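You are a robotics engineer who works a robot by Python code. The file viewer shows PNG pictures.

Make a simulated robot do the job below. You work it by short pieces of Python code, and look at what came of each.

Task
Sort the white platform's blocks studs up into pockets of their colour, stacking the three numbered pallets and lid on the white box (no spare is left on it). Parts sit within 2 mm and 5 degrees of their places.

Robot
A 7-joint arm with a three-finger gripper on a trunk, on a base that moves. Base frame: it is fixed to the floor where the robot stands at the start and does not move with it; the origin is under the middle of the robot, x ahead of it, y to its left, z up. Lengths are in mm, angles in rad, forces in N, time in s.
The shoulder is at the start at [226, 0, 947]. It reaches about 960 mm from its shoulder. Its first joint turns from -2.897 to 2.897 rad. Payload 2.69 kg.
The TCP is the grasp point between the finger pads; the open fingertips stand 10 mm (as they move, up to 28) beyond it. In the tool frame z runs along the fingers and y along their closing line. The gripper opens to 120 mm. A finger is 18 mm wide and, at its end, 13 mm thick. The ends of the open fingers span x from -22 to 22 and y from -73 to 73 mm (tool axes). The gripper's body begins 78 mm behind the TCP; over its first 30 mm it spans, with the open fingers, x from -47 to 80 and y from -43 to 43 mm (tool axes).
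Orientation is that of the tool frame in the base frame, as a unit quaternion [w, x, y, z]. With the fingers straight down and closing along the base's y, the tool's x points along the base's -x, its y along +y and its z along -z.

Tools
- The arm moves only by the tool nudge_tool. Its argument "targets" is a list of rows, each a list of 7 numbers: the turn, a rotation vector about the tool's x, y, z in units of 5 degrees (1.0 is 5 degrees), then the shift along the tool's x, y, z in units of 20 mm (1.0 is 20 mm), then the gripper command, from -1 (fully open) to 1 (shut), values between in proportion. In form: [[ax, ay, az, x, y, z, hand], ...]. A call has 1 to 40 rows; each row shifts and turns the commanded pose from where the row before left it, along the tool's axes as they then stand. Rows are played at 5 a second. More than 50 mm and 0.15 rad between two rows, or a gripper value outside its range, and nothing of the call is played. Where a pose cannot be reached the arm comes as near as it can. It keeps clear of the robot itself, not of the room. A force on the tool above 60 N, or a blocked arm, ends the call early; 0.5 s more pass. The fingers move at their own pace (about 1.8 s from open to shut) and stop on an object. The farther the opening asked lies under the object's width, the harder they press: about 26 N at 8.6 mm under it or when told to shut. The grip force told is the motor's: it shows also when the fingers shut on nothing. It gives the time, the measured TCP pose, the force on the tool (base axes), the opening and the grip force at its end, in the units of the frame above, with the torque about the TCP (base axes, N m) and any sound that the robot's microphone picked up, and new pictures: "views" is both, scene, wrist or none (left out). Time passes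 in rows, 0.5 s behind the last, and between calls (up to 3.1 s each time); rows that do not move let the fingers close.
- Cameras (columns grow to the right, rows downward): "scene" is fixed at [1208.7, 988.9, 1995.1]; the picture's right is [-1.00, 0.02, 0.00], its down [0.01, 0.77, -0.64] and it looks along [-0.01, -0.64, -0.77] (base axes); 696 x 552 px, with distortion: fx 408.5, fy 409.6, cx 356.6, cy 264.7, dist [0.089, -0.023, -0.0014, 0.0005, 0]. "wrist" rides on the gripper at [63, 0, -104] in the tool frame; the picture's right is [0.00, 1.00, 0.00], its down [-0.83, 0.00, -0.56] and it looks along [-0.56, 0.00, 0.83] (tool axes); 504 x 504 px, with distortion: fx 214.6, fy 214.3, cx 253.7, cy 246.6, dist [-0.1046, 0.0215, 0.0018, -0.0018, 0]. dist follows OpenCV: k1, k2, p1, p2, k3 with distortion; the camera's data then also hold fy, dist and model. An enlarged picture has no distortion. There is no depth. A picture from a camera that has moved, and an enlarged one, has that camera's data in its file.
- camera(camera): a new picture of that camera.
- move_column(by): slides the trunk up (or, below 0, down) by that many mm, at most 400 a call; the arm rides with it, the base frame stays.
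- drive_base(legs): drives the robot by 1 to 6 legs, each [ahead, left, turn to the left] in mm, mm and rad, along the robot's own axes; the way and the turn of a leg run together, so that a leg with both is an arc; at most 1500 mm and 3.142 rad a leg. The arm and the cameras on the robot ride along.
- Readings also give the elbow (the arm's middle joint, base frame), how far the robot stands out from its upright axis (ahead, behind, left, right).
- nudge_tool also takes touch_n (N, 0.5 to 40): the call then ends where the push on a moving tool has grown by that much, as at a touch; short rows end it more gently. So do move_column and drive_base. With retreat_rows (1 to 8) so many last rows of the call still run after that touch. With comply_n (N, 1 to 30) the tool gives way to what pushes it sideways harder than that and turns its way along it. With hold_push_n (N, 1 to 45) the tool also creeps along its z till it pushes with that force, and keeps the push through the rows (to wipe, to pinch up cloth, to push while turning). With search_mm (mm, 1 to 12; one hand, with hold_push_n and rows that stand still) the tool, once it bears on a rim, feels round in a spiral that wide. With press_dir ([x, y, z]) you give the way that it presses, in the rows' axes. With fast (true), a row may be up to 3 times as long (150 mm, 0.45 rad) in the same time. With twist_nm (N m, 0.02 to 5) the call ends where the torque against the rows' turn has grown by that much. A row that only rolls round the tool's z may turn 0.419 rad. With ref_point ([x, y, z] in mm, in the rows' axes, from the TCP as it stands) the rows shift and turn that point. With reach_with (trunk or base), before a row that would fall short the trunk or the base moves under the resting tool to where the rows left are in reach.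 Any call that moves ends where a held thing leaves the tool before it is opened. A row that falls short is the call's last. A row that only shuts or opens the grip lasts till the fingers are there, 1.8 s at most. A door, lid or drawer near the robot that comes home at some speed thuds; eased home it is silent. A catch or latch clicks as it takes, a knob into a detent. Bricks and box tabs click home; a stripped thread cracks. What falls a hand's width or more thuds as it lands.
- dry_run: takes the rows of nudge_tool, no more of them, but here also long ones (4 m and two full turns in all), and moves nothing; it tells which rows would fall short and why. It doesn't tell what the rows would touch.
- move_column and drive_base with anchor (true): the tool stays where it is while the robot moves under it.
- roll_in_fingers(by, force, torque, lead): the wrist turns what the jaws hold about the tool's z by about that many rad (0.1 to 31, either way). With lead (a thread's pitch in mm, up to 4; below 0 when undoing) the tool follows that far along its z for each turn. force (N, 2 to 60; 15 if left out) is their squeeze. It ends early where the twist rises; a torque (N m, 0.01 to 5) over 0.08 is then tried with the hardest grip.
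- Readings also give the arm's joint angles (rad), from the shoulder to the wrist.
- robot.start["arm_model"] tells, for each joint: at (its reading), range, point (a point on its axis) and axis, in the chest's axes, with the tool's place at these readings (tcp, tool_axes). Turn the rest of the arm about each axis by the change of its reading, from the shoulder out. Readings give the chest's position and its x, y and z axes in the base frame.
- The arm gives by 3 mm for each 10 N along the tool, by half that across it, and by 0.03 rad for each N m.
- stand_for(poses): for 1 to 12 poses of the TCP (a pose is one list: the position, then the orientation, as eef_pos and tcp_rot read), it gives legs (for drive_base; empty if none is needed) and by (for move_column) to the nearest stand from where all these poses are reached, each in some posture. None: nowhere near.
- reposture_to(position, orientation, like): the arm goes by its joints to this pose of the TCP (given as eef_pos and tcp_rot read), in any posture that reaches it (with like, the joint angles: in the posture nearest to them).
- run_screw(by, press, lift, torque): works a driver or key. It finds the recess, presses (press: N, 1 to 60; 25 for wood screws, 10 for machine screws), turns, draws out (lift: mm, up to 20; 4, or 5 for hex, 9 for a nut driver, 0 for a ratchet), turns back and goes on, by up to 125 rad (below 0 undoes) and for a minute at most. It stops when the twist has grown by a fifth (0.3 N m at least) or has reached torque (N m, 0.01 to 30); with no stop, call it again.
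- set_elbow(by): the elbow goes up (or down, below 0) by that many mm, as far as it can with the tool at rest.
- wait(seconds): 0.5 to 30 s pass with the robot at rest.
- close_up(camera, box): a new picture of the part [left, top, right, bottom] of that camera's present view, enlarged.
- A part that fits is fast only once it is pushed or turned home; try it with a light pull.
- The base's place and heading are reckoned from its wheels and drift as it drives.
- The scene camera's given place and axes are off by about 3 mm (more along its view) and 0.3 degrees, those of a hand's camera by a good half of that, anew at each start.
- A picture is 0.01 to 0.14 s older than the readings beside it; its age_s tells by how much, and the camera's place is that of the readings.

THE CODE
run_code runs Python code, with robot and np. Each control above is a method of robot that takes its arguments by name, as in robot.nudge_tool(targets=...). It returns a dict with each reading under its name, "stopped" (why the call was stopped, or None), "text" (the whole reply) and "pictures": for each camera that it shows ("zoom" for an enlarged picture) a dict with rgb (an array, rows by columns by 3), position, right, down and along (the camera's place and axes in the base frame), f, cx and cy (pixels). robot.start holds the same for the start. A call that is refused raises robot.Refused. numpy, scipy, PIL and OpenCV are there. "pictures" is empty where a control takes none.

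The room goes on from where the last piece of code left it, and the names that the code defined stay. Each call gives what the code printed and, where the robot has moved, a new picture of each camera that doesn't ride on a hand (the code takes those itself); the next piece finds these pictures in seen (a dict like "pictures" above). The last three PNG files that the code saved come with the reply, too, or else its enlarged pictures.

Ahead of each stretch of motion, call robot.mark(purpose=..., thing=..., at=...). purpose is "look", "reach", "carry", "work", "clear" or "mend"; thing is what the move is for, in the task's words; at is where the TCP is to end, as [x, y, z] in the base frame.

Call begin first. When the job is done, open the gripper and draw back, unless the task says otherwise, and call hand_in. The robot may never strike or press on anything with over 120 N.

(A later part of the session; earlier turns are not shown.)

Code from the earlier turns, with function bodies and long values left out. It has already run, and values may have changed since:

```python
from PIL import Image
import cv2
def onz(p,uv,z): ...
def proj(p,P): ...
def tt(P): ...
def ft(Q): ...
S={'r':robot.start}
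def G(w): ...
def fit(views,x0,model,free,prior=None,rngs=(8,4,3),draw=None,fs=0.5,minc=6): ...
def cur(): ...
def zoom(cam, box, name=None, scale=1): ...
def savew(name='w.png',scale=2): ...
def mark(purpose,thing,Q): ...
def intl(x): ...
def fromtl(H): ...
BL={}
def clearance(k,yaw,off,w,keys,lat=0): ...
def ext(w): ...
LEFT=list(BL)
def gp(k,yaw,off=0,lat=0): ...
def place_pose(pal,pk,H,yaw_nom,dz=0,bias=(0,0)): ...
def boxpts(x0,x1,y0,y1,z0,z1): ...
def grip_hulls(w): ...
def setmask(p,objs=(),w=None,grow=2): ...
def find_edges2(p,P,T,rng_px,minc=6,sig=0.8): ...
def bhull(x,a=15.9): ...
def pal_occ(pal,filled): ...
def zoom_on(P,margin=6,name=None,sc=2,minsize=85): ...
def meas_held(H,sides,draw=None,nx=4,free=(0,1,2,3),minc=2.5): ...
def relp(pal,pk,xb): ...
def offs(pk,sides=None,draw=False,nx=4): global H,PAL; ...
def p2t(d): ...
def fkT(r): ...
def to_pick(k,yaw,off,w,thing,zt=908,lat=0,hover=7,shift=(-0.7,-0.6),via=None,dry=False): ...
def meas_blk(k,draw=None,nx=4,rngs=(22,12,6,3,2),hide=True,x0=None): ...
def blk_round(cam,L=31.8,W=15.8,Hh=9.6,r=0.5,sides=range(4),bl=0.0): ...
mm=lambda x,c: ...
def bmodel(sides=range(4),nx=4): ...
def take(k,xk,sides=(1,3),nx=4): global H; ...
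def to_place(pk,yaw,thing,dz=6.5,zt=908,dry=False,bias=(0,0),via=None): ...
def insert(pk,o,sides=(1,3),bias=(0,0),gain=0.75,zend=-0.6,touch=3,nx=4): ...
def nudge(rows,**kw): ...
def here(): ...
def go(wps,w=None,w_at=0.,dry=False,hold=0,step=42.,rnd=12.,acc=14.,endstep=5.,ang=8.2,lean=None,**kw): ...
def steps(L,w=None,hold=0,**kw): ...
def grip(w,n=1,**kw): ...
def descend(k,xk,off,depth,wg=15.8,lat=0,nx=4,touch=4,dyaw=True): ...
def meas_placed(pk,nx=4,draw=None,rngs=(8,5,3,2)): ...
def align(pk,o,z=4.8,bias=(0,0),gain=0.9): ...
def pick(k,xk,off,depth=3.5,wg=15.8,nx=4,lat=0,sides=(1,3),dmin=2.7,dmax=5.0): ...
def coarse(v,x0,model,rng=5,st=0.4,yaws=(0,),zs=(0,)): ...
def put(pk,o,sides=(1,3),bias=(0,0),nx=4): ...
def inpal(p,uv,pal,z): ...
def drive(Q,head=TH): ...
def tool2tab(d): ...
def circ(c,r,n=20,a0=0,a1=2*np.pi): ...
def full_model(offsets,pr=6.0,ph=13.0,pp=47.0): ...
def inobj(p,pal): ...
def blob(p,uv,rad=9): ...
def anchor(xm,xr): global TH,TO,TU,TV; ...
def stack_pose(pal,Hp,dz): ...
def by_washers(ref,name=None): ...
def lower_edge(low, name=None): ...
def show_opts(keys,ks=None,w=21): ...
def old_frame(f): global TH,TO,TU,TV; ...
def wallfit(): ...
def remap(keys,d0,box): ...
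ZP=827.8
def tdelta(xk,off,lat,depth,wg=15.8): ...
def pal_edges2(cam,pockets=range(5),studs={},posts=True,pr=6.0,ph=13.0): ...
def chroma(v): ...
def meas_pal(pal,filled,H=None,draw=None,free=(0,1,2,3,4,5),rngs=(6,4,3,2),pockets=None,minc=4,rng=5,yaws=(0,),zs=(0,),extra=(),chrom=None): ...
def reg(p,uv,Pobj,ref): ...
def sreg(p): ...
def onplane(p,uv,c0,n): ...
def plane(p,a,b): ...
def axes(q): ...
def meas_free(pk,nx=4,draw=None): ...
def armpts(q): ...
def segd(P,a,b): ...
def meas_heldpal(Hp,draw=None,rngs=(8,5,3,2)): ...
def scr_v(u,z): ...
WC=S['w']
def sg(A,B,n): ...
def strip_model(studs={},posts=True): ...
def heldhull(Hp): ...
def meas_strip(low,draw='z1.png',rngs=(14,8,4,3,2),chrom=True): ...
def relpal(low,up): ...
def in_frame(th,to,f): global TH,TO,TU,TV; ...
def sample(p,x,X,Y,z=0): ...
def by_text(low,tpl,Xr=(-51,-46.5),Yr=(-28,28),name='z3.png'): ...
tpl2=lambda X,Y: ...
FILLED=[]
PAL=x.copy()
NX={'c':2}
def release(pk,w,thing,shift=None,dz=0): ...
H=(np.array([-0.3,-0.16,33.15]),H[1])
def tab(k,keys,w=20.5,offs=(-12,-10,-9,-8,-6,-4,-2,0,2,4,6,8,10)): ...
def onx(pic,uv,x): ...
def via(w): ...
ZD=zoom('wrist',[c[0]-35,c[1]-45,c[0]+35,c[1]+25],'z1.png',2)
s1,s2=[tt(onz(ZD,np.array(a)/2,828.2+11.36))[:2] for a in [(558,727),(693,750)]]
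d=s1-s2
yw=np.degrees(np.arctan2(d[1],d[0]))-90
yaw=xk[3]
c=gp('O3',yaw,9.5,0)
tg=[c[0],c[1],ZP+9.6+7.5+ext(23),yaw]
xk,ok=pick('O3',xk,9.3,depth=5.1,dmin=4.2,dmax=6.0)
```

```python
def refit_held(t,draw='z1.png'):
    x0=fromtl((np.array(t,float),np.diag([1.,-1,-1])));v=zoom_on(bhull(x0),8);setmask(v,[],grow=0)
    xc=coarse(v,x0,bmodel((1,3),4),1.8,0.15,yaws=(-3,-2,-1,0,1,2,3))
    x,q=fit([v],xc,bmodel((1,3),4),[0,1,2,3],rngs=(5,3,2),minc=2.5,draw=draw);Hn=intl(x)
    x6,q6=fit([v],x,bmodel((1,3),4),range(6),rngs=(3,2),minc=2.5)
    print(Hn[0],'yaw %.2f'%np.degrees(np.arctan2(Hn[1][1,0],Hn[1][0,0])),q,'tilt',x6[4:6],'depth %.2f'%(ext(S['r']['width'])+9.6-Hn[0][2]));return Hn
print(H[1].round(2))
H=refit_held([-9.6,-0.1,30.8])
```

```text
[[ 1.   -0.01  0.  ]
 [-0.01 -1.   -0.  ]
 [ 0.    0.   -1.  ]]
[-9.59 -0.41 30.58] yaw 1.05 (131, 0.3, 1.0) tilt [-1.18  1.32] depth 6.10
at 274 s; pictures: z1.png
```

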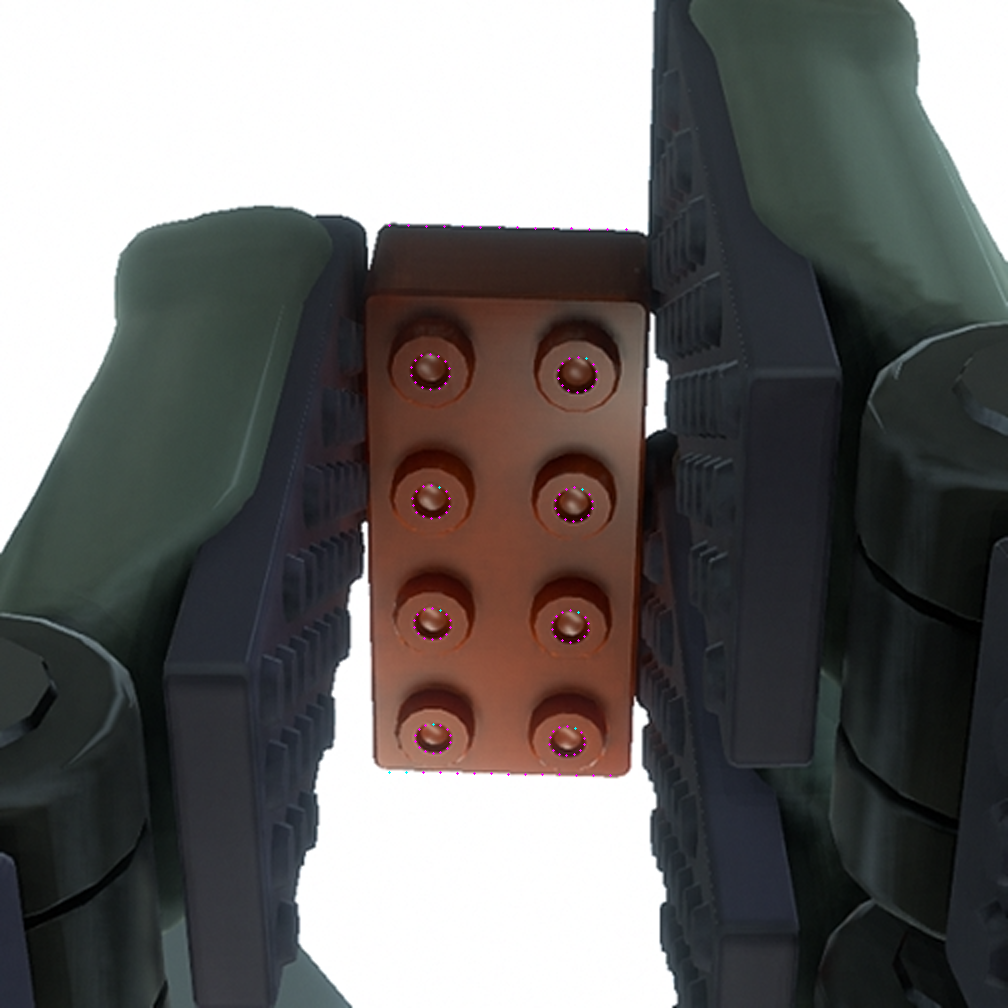

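```python
x,q,v=meas_held(H,(1,3),None,free=range(6));H=intl(x);print(H[0],q,x[4:6])
PAL[:]=[196.0,-410.1,878.4,0.65,0,0]
r=to_place('fr',-90,'orange block',dz=12,bias=(0.3,0.3))
assert not r['stopped']
x,q,v=meas_held(H,(1,3),None,free=range(6));H=intl(x);print(H[0],q,x[4:6])
o=offs('fr',(1,3),True)
print([meas_placed(k,nx=NX.get(k,4)) for k in FILLED])
```

```text
[-9.48 -0.06 30.42] (132, 0.09, 1.0) [-1.13  1.27]
t 276.6 stop None | T [ 223.7 -438.3  920.9] yaw -88.56 tilt [0.03 0.16] | w 16.2 gf 13.1 F [0.0, 1.0, 0.0] | elbow [  -7. -177. 1060.] q [-1.14, 1.85, 1.176, 1.963, 1.154, 1.81, 0.607] chest z 946.1
  measured - commanded [-2.04  0.71  0.06] [ 0.16 -0.03 -0.11]
[-9.26  0.   30.31] (140, 0.11, 1.0) [0.05 1.49]
  held [-9.29  0.   30.34] moved [-0.03 -0.    0.03] (140, 0.1, 1.0)
  pallet [ 195.66 -409.47  878.38    0.68    0.04    0.01] (61, 0.04, 1.0)  OFFSET [-1.48  0.3  12.22  0.5 ]
[(array([ 0.,  0.,  0., -0.]), (0, nan, nan)), (array([-0.01, -0.06,  0.  , -1.41]), (37, 0.21, 0.97)), (array([ 0.01, -0.46,  0.  ,  0.1 ]), (53, 0.24, 0.94)), (array([-0., -0., -0., -0.]), (0, nan, nan))]
at 277 s; pictures: scene, z1.png, z2.png
```

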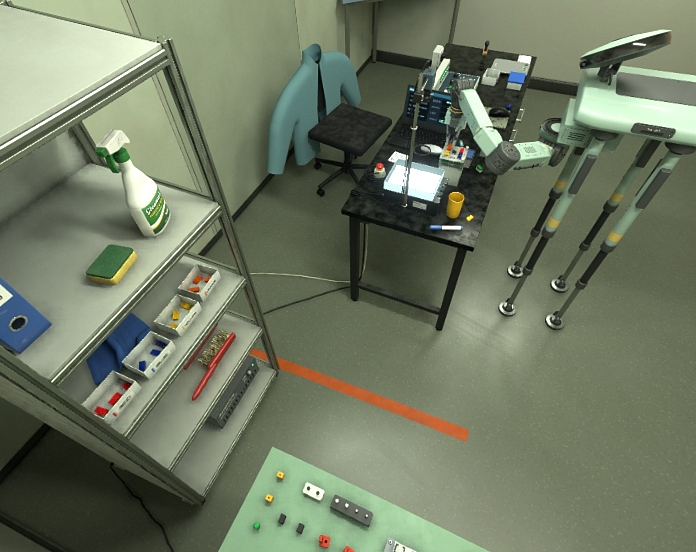

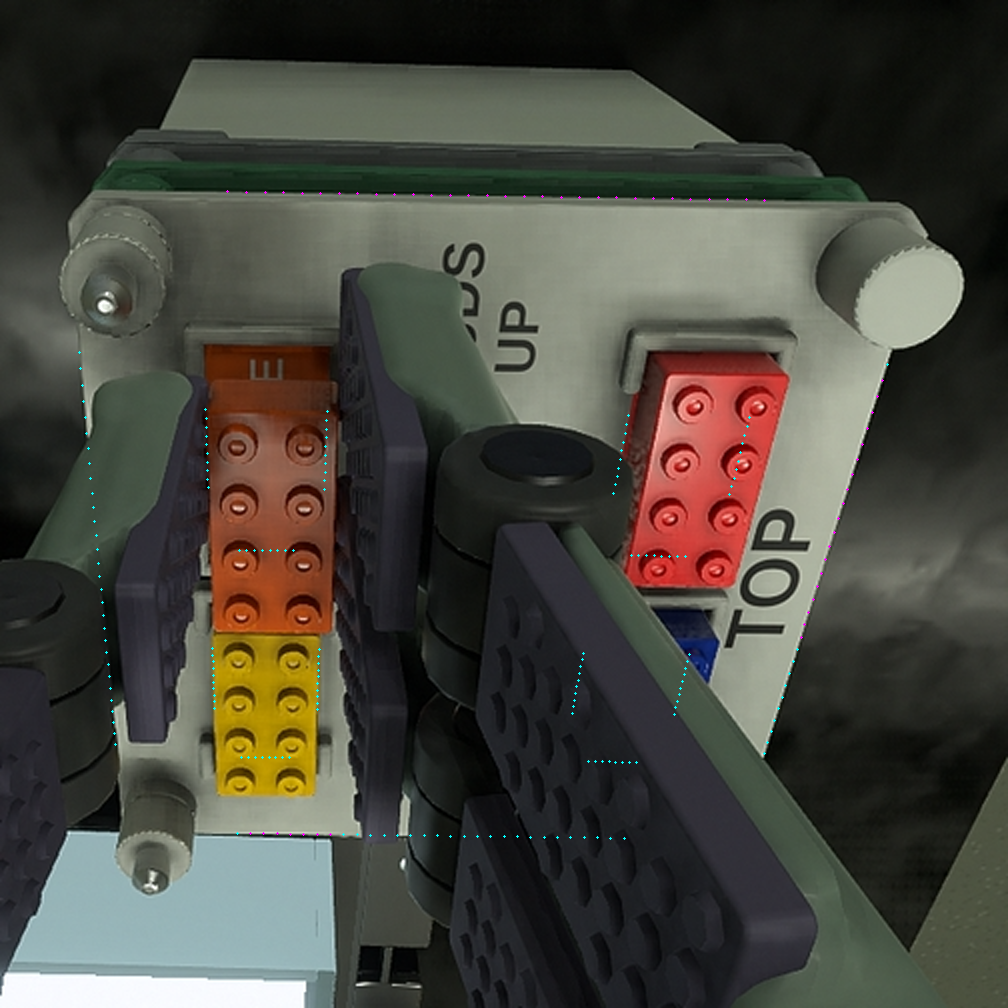

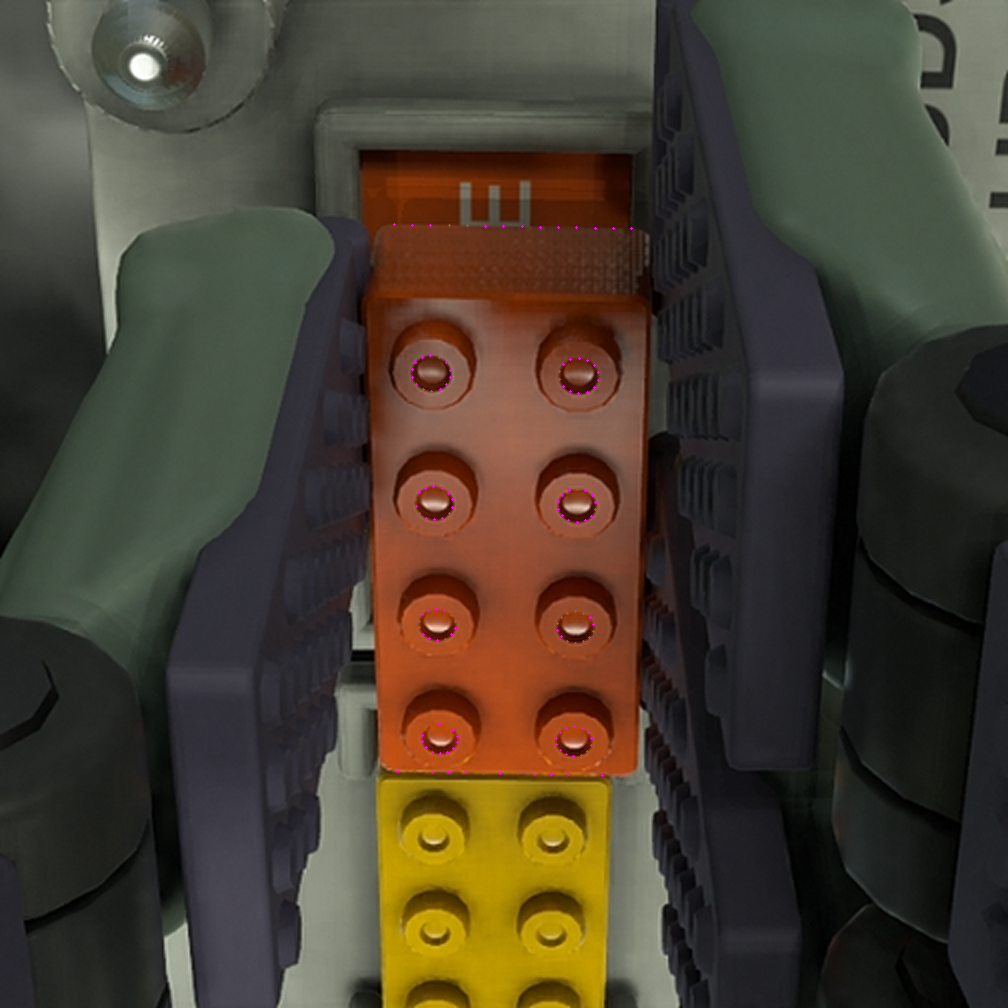

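```python
print(meas_free('fl',draw='z1.png'));print(meas_free('nr',draw='z2.png'))
```

```text
(array([-0.32, -0.49,  0.  , -0.03]), (63, 0.27, 0.97), array([-0.32, -0.89,  0.49,  0.05]))
(array([-0.32, -0.13, -0.  ,  0.02]), (64, 0.1, 0.98), array([-0.29, -0.17,  0.07,  0.02]))
at 277 s; pictures: z1.png, z2.png
```

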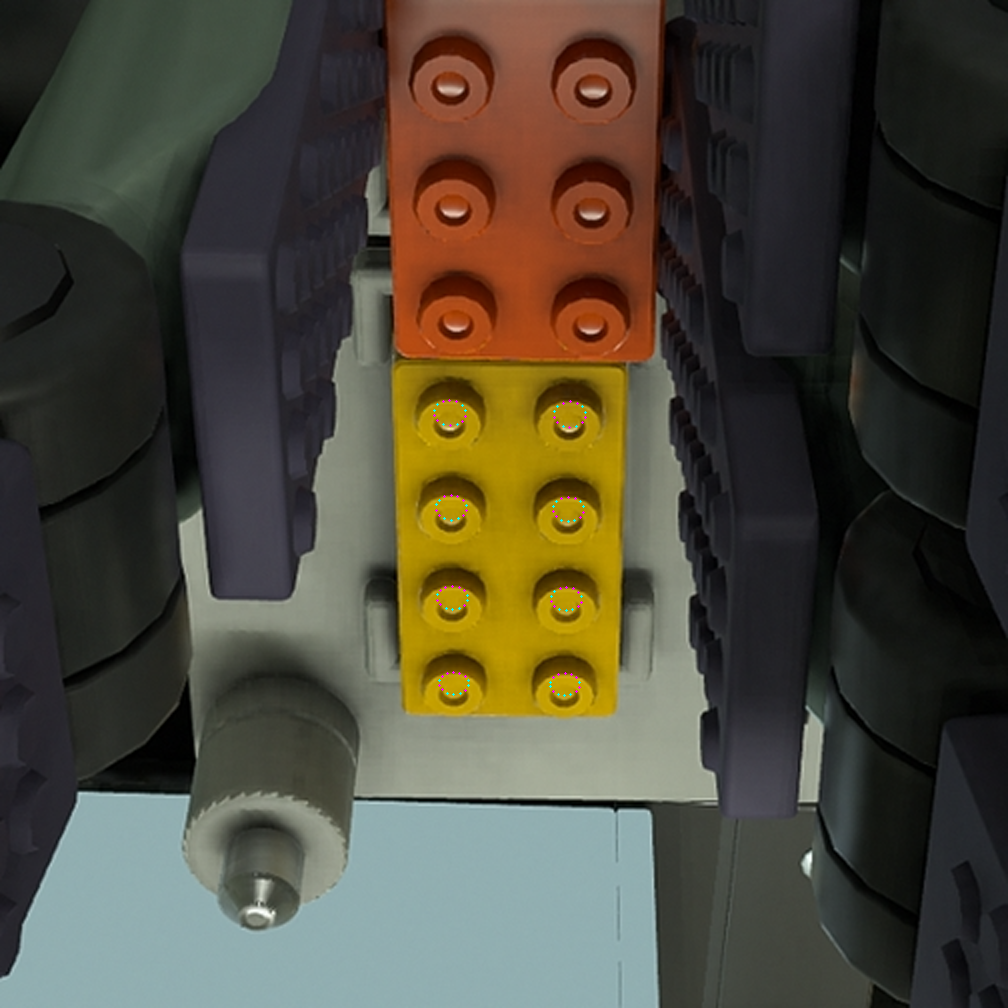

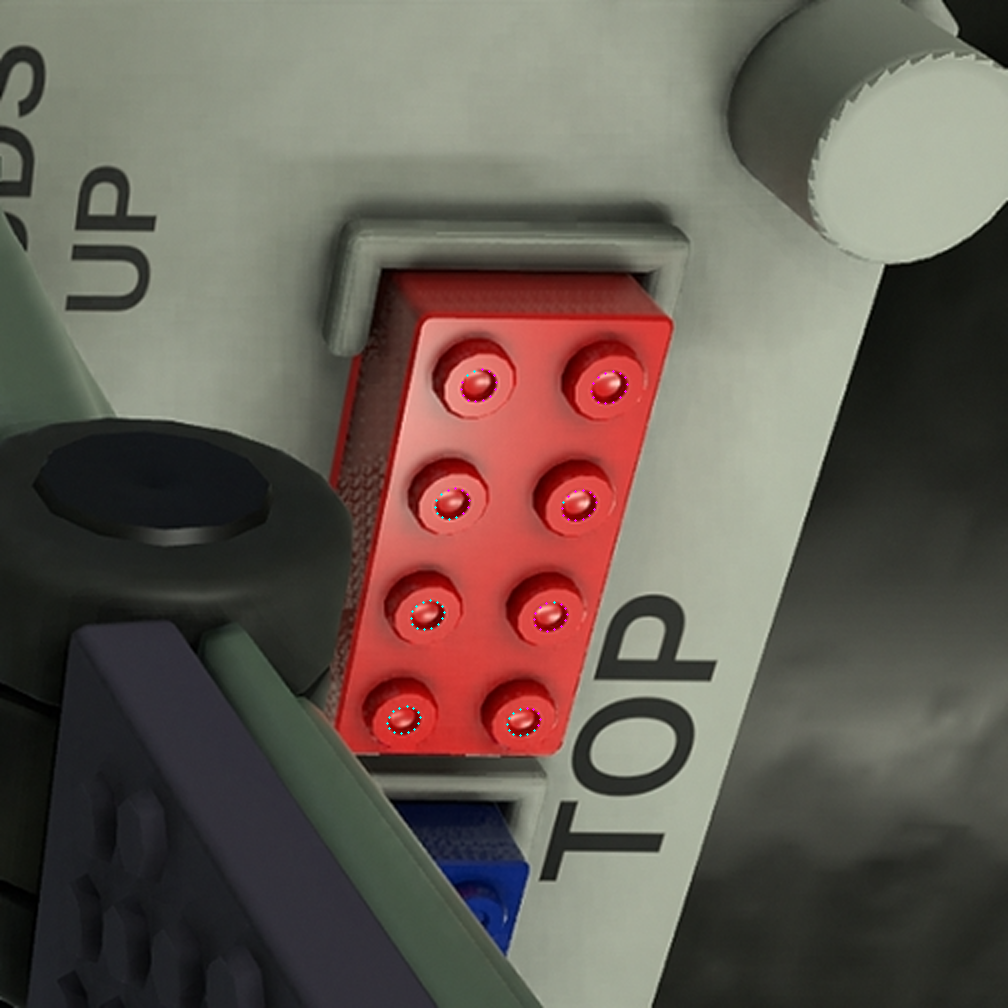

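```python
d=-p2t((o[:2]-np.array([0.1,-0.1]))*0.8);dz=6.5-o[2]
r=steps([[d[0]*.7,d[1]*.7,dz*.4,-0.45],[d[0]*.3,d[1]*.3,dz*.6,0]]);o=offs('fr')
assert np.abs(o[:2]).max()<1.0
o=insert('fr',o,(1,3),bias=(0.1,-0.1),gain=0.5,zend=0.3,touch=7)
print(o,S['r']['stopped'])
```

```text
t 277.3 stop None | T [ 225.6 -439.   915. ] yaw -89.06 tilt [0.02 0.14] | w 16.2 gf 12.5 F [-0.1, -0.1, -0.1] | elbow [  -4. -177. 1054.] q [-1.138, 1.841, 1.187, 1.963, 1.164, 1.805, 0.616] chest z 946.1
  measured - commanded [-0.75  0.14 -0.1 ] [ 0.09 -0.01 -0.12]
  pallet [ 195.83 -410.6   878.19    0.69    0.02   -0.  ] (61, 0.03, 1.0)  OFFSET [ 0.39  0.72  6.53 -0.  ]
t 278.8 stop stopped in row 4: the force on the tool changed by as much as was asked; the commanded pose now lies on the row's line, as far along as the tool got | T [ 226.9 -439.2  912.6] yaw -88.98 tilt [0.25 0.04] | w 16.2 gf 12.3 F [-1.1, 0.6, 0.0] | elbow [  -6. -179. 1052.] q [-1.136, 1.84, 1.192, 1.97, 1.173, 1.798, 0.614] chest z 946.0
   >> stopped in row 4: the force on the tool changed by as much as was asked; the commanded pose now lies on the row's line, as far along as the tool got
  measured - commanded [0.87 0.29 3.75] [-0.03 -0.24 -0.01]
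  held [-9.14  0.18 29.74] moved [ 0.15  0.18 -0.6 ] (133, 0.39, 0.96)
  pallet [ 196.3  -410.14  878.82    0.77   -0.02    0.02] (61, 0.05, 1.0)  OFFSET [ 1.06 -0.17  4.08  0.15]
  asked [-0.14 -0.41] -6.2286471636988665 got [ 0.67 -0.88 -2.45  0.15]
[ 1.06 -0.17  4.08  0.15] stopped in row 4: the force on the tool changed by as much as was asked; the commanded pose now lies on the row's line, as far along as the tool got
at 279 s; pictures: scene, z1.png, z2.png
```

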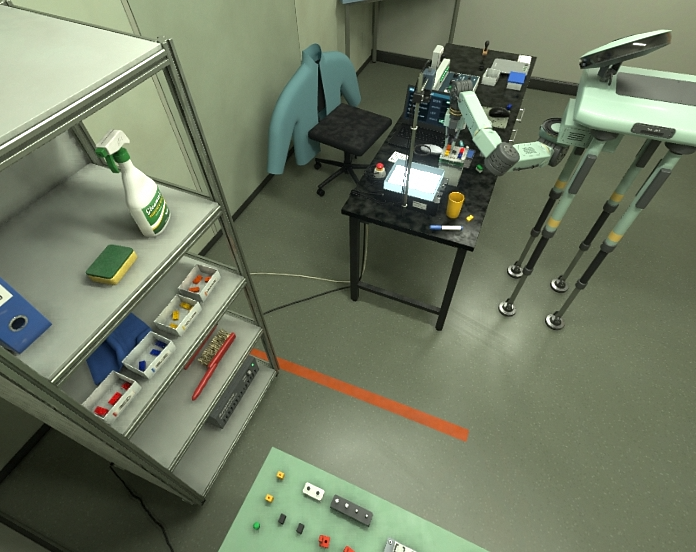

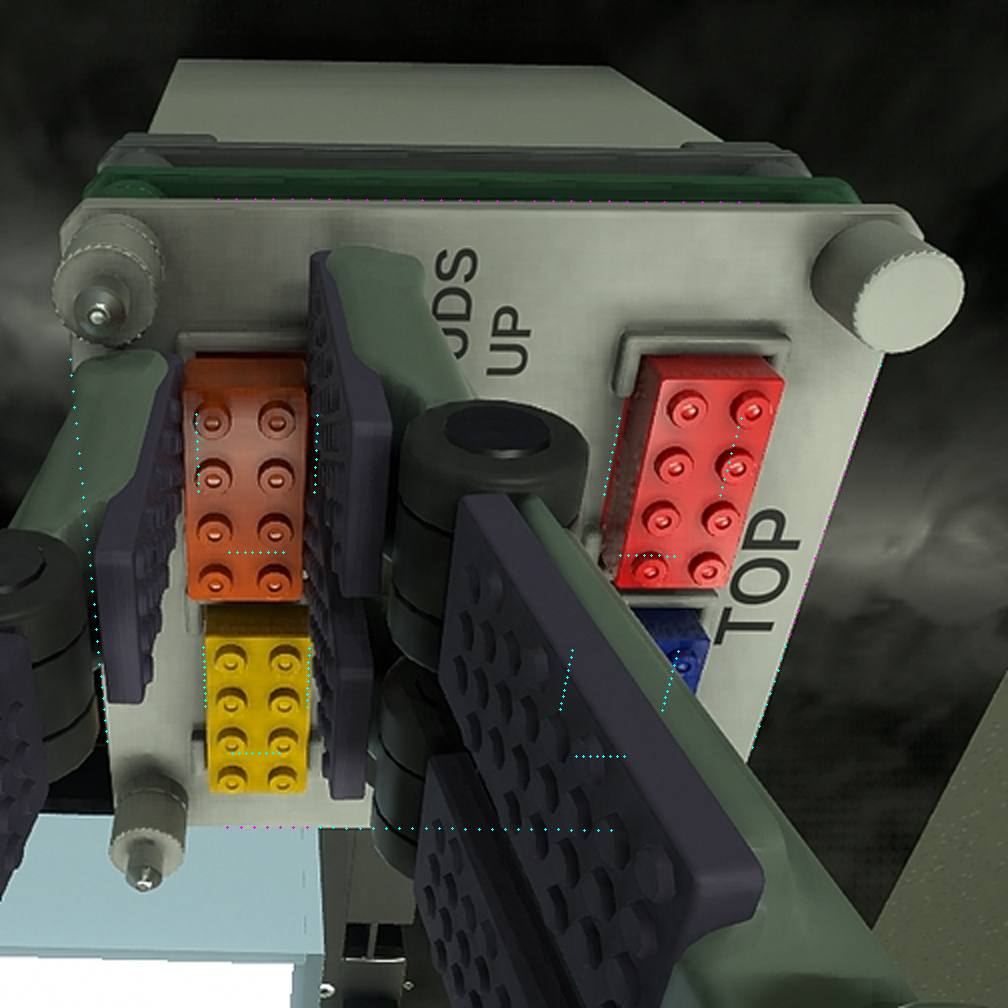

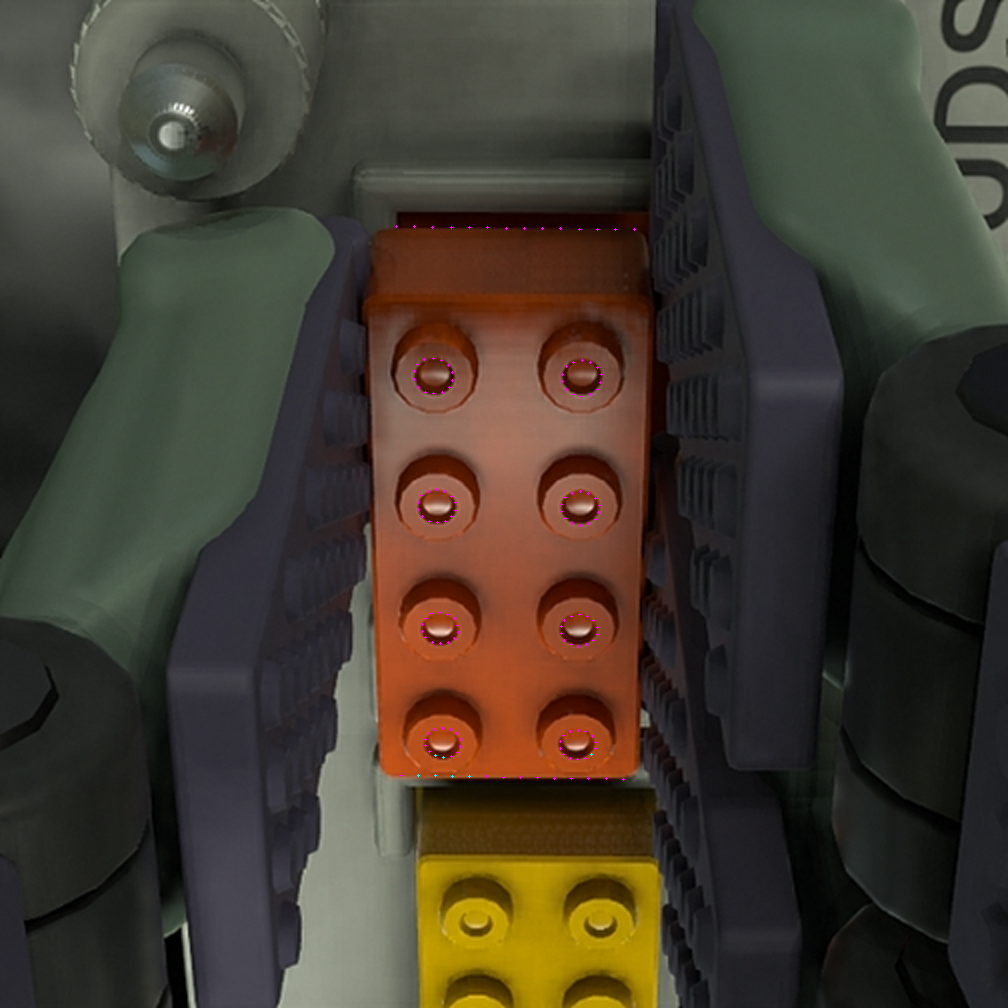

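```python
x,q,v=meas_held(H,(1,3),None,free=range(6));H=intl(x);print(H[0],q,x[4:6]);o=relp(PAL,'fr',fromtl(H));print(o)
print(S['cmd'][0]-cur()[0])
d=-p2t((o[:2]-np.array([-0.1,-0.1]))*0.85)
r=steps([[d[0],d[1],0,0]]);o=offs('fr',None,True)
v=zoom_on(bhull(fromtl(H)),10,'z2.png')
```

```text
[-9.26 -0.27 29.91] (140, 0.11, 1.0) [-0.62 -0.89]
[ 1.52 -0.05  3.91 -0.08]
[0. 0. 0.]
t 279.3 stop None | T [ 223.8 -439.2  911.8] yaw -88.97 tilt [0.29 0.09] | w 16.2 gf 12.9 F [-0.2, -1.2, 0.8] | elbow [  -8. -174. 1051.] q [-1.141, 1.838, 1.19, 1.977, 1.169, 1.798, 0.611] chest z 946.1
  measured - commanded [-1.66 -0.   -0.82] [ 0.03 -0.15  0.01]
  pallet [ 195.45 -410.55  878.02    0.74    0.03    0.02] (62, 0.06, 1.0)  OFFSET [-0.64  0.38  3.92 -0.04]
at 279 s; pictures: scene, z1.png, z2.png
```

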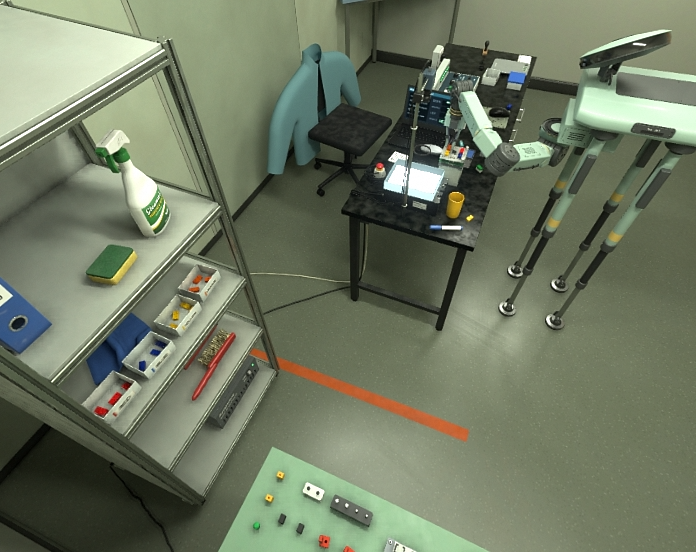

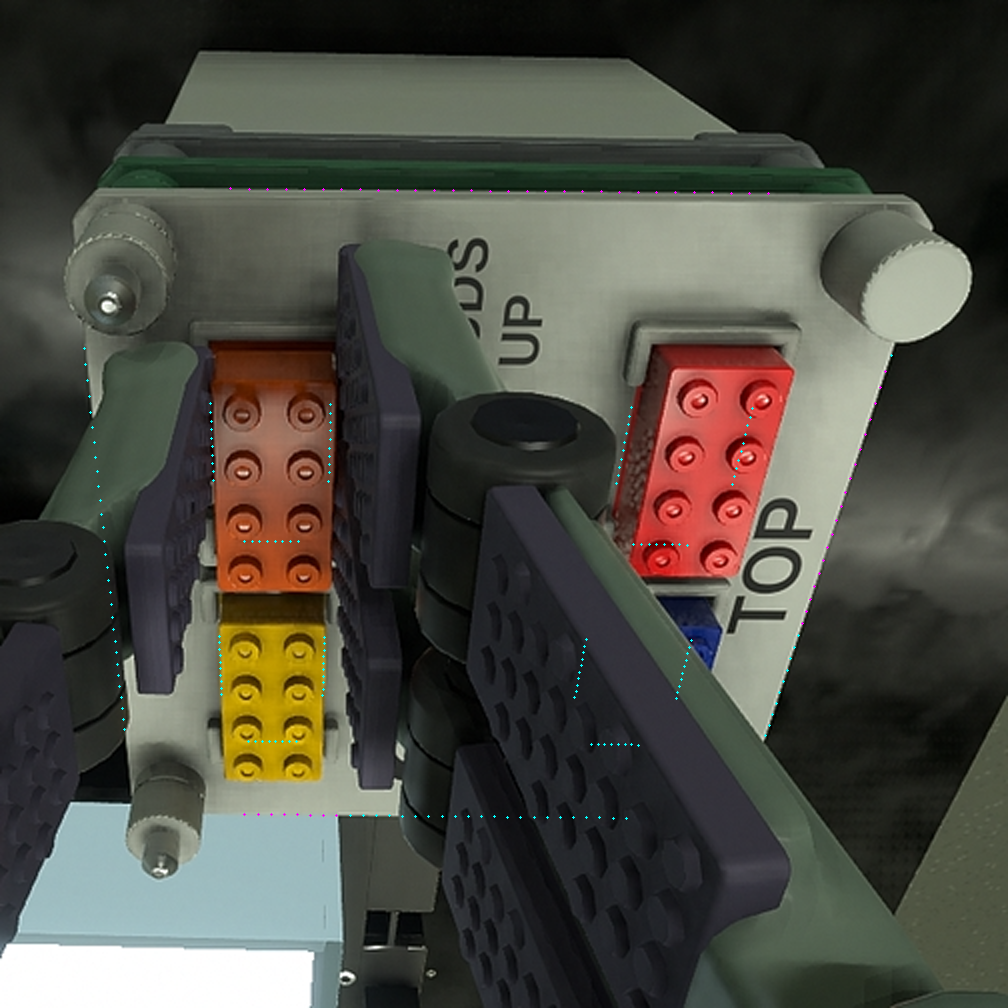

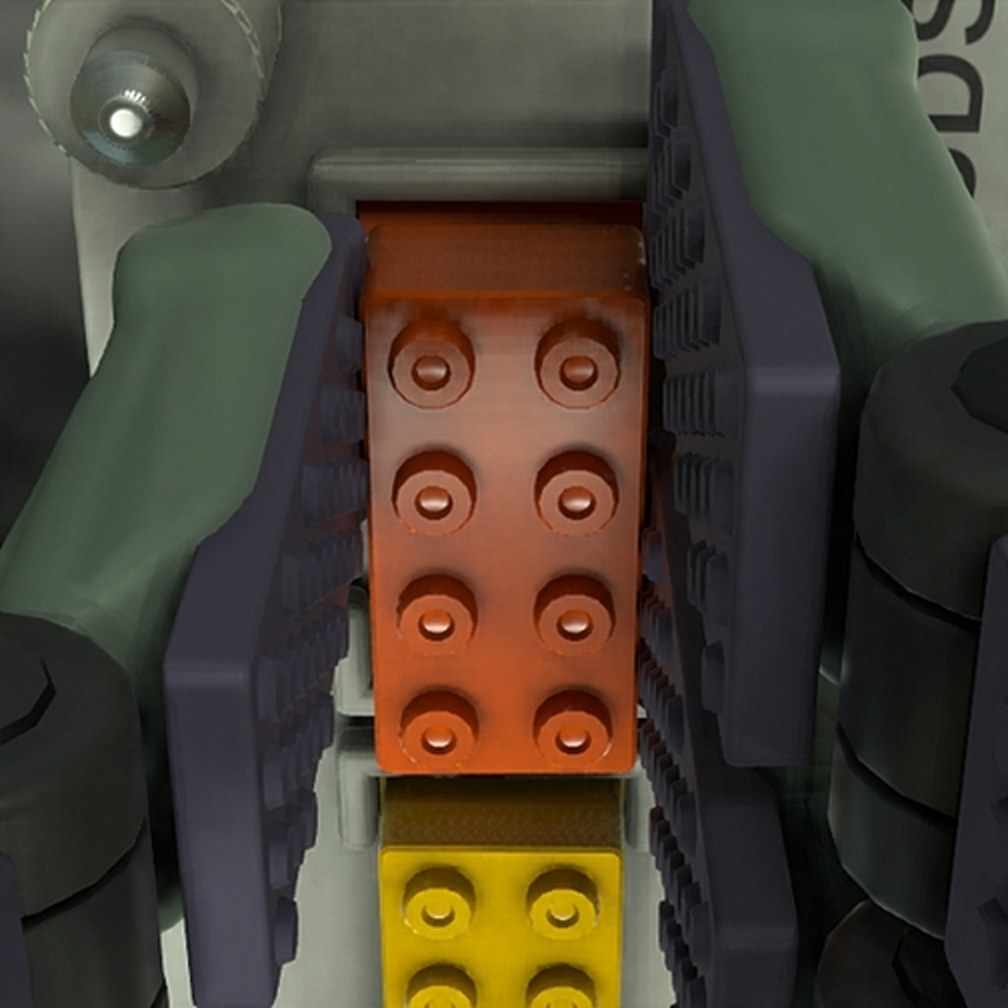

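```python
r=steps([[0.15,-0.15,-1.2,0],[0,0,-1.2,0],[0,0,-1.2,0]],touch_n=7)
x,q,v=meas_held(H,(1,3),None,free=range(6));print(intl(x)[0],q,x[4:6])
o=offs('fr',None,True);v=zoom_on(bhull(fromtl(H)),10,'z2.png')
```

```text
t 280.3 stop None | T [ 224.4 -439.8  909.5] yaw -88.95 tilt [0.3  0.06] | w 16.2 gf 13.3 F [-0.3, -0.4, 1.3] | elbow [  -5. -176. 1055.] q [-1.141, 1.834, 1.196, 1.981, 1.175, 1.792, 0.609] chest z 946.1
  measured - commanded [-0.73 -0.46  0.76] [-0.01 -0.12  0.02]
[-9.61 -0.28 30.39] (139, 0.07, 1.0) [-0.27 -1.09]
  pallet [ 195.62 -410.49  878.98    0.73    0.02   -0.  ] (61, 0.05, 1.0)  OFFSET [-0.23 -0.31  0.68 -0.01]
at 280 s; pictures: scene, z1.png, z2.png
```

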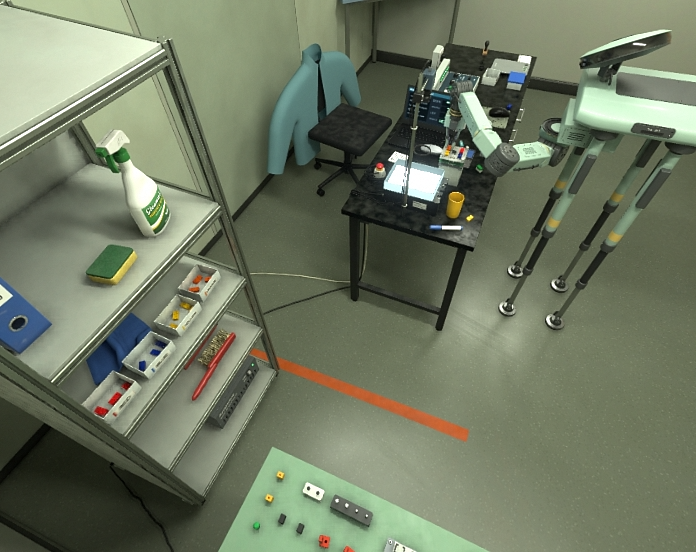

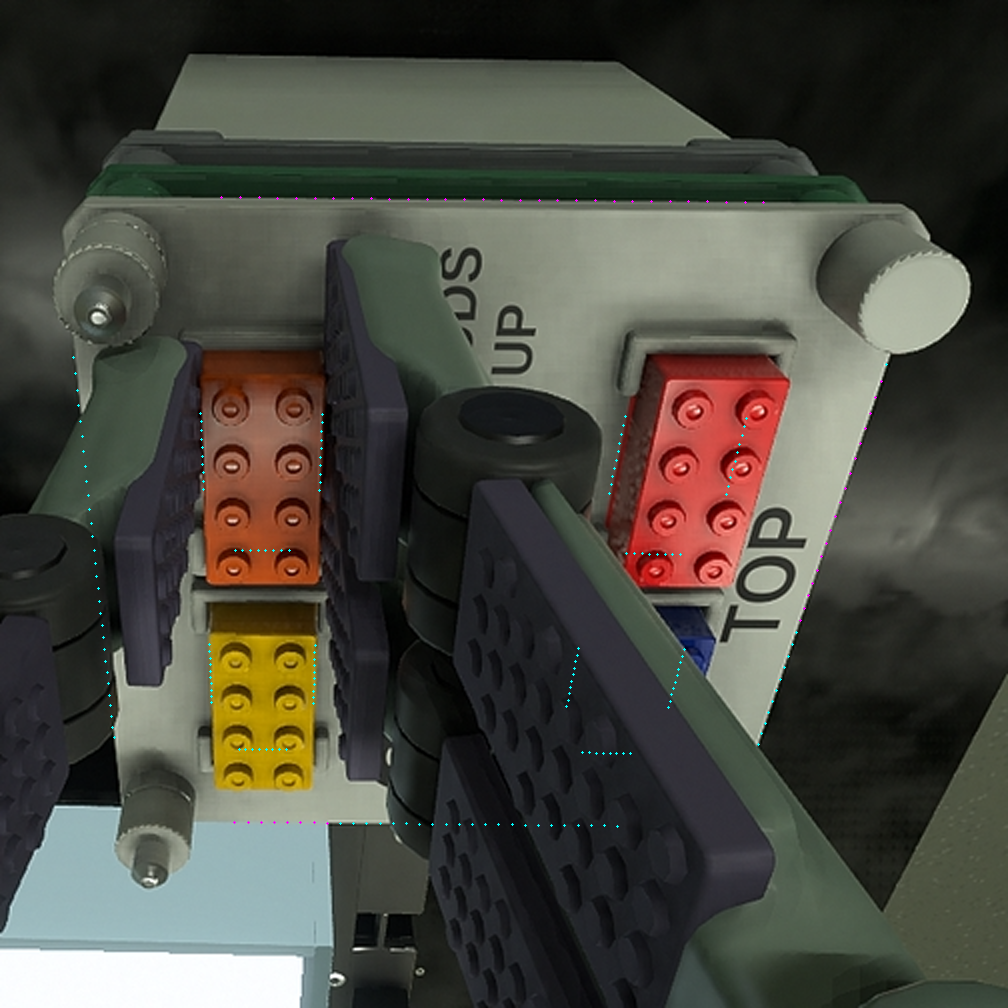

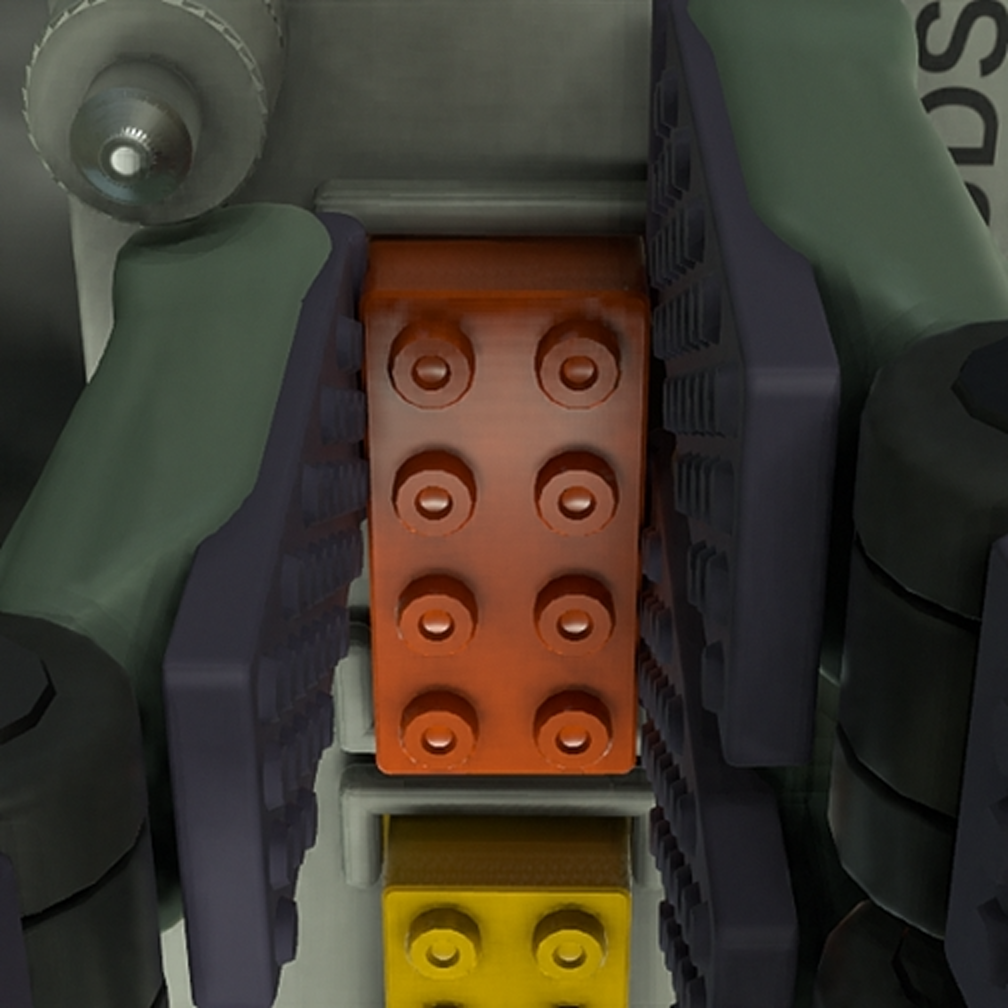

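```python
release('fr',19.3,'orange block')
ZLid=zoom('scene',[474,134,510,170],'z1.png',2)
Image.fromarray(cv2.resize(WC['rgb'][:130,:130],None,fx=7,fy=7,interpolation=cv2.INTER_CUBIC)).save('z3.png')
```

```text
t 280.9 stop None | T [ 224.5 -439.7  909.6] yaw -88.95 tilt [0.3  0.06] | w 19.4 gf 0.1 F [0.1, -0.3, -0.1] | elbow [  -5. -175. 1051.] q [-1.141, 1.834, 1.196, 1.981, 1.175, 1.792, 0.609] chest z 946.1
  measured - commanded [-0.46 -0.18  0.59] [-0.   -0.09  0.02]
   c [0. 0. 0. 0.] (0, nan, nan)
   nr [-0.31 -0.16  0.    0.  ] (52, 0.09, 1.0)
   fl [-0.08 -0.5   0.    0.08] (49, 0.22, 0.98)
   nl [-0.  0.  0.  0.] (0, nan, nan)
   fr [-0.37 -0.55  0.    0.07] (61, 0.35, 0.95)
at 281 s; pictures: scene, z2.png, z1.png, z3.png
```

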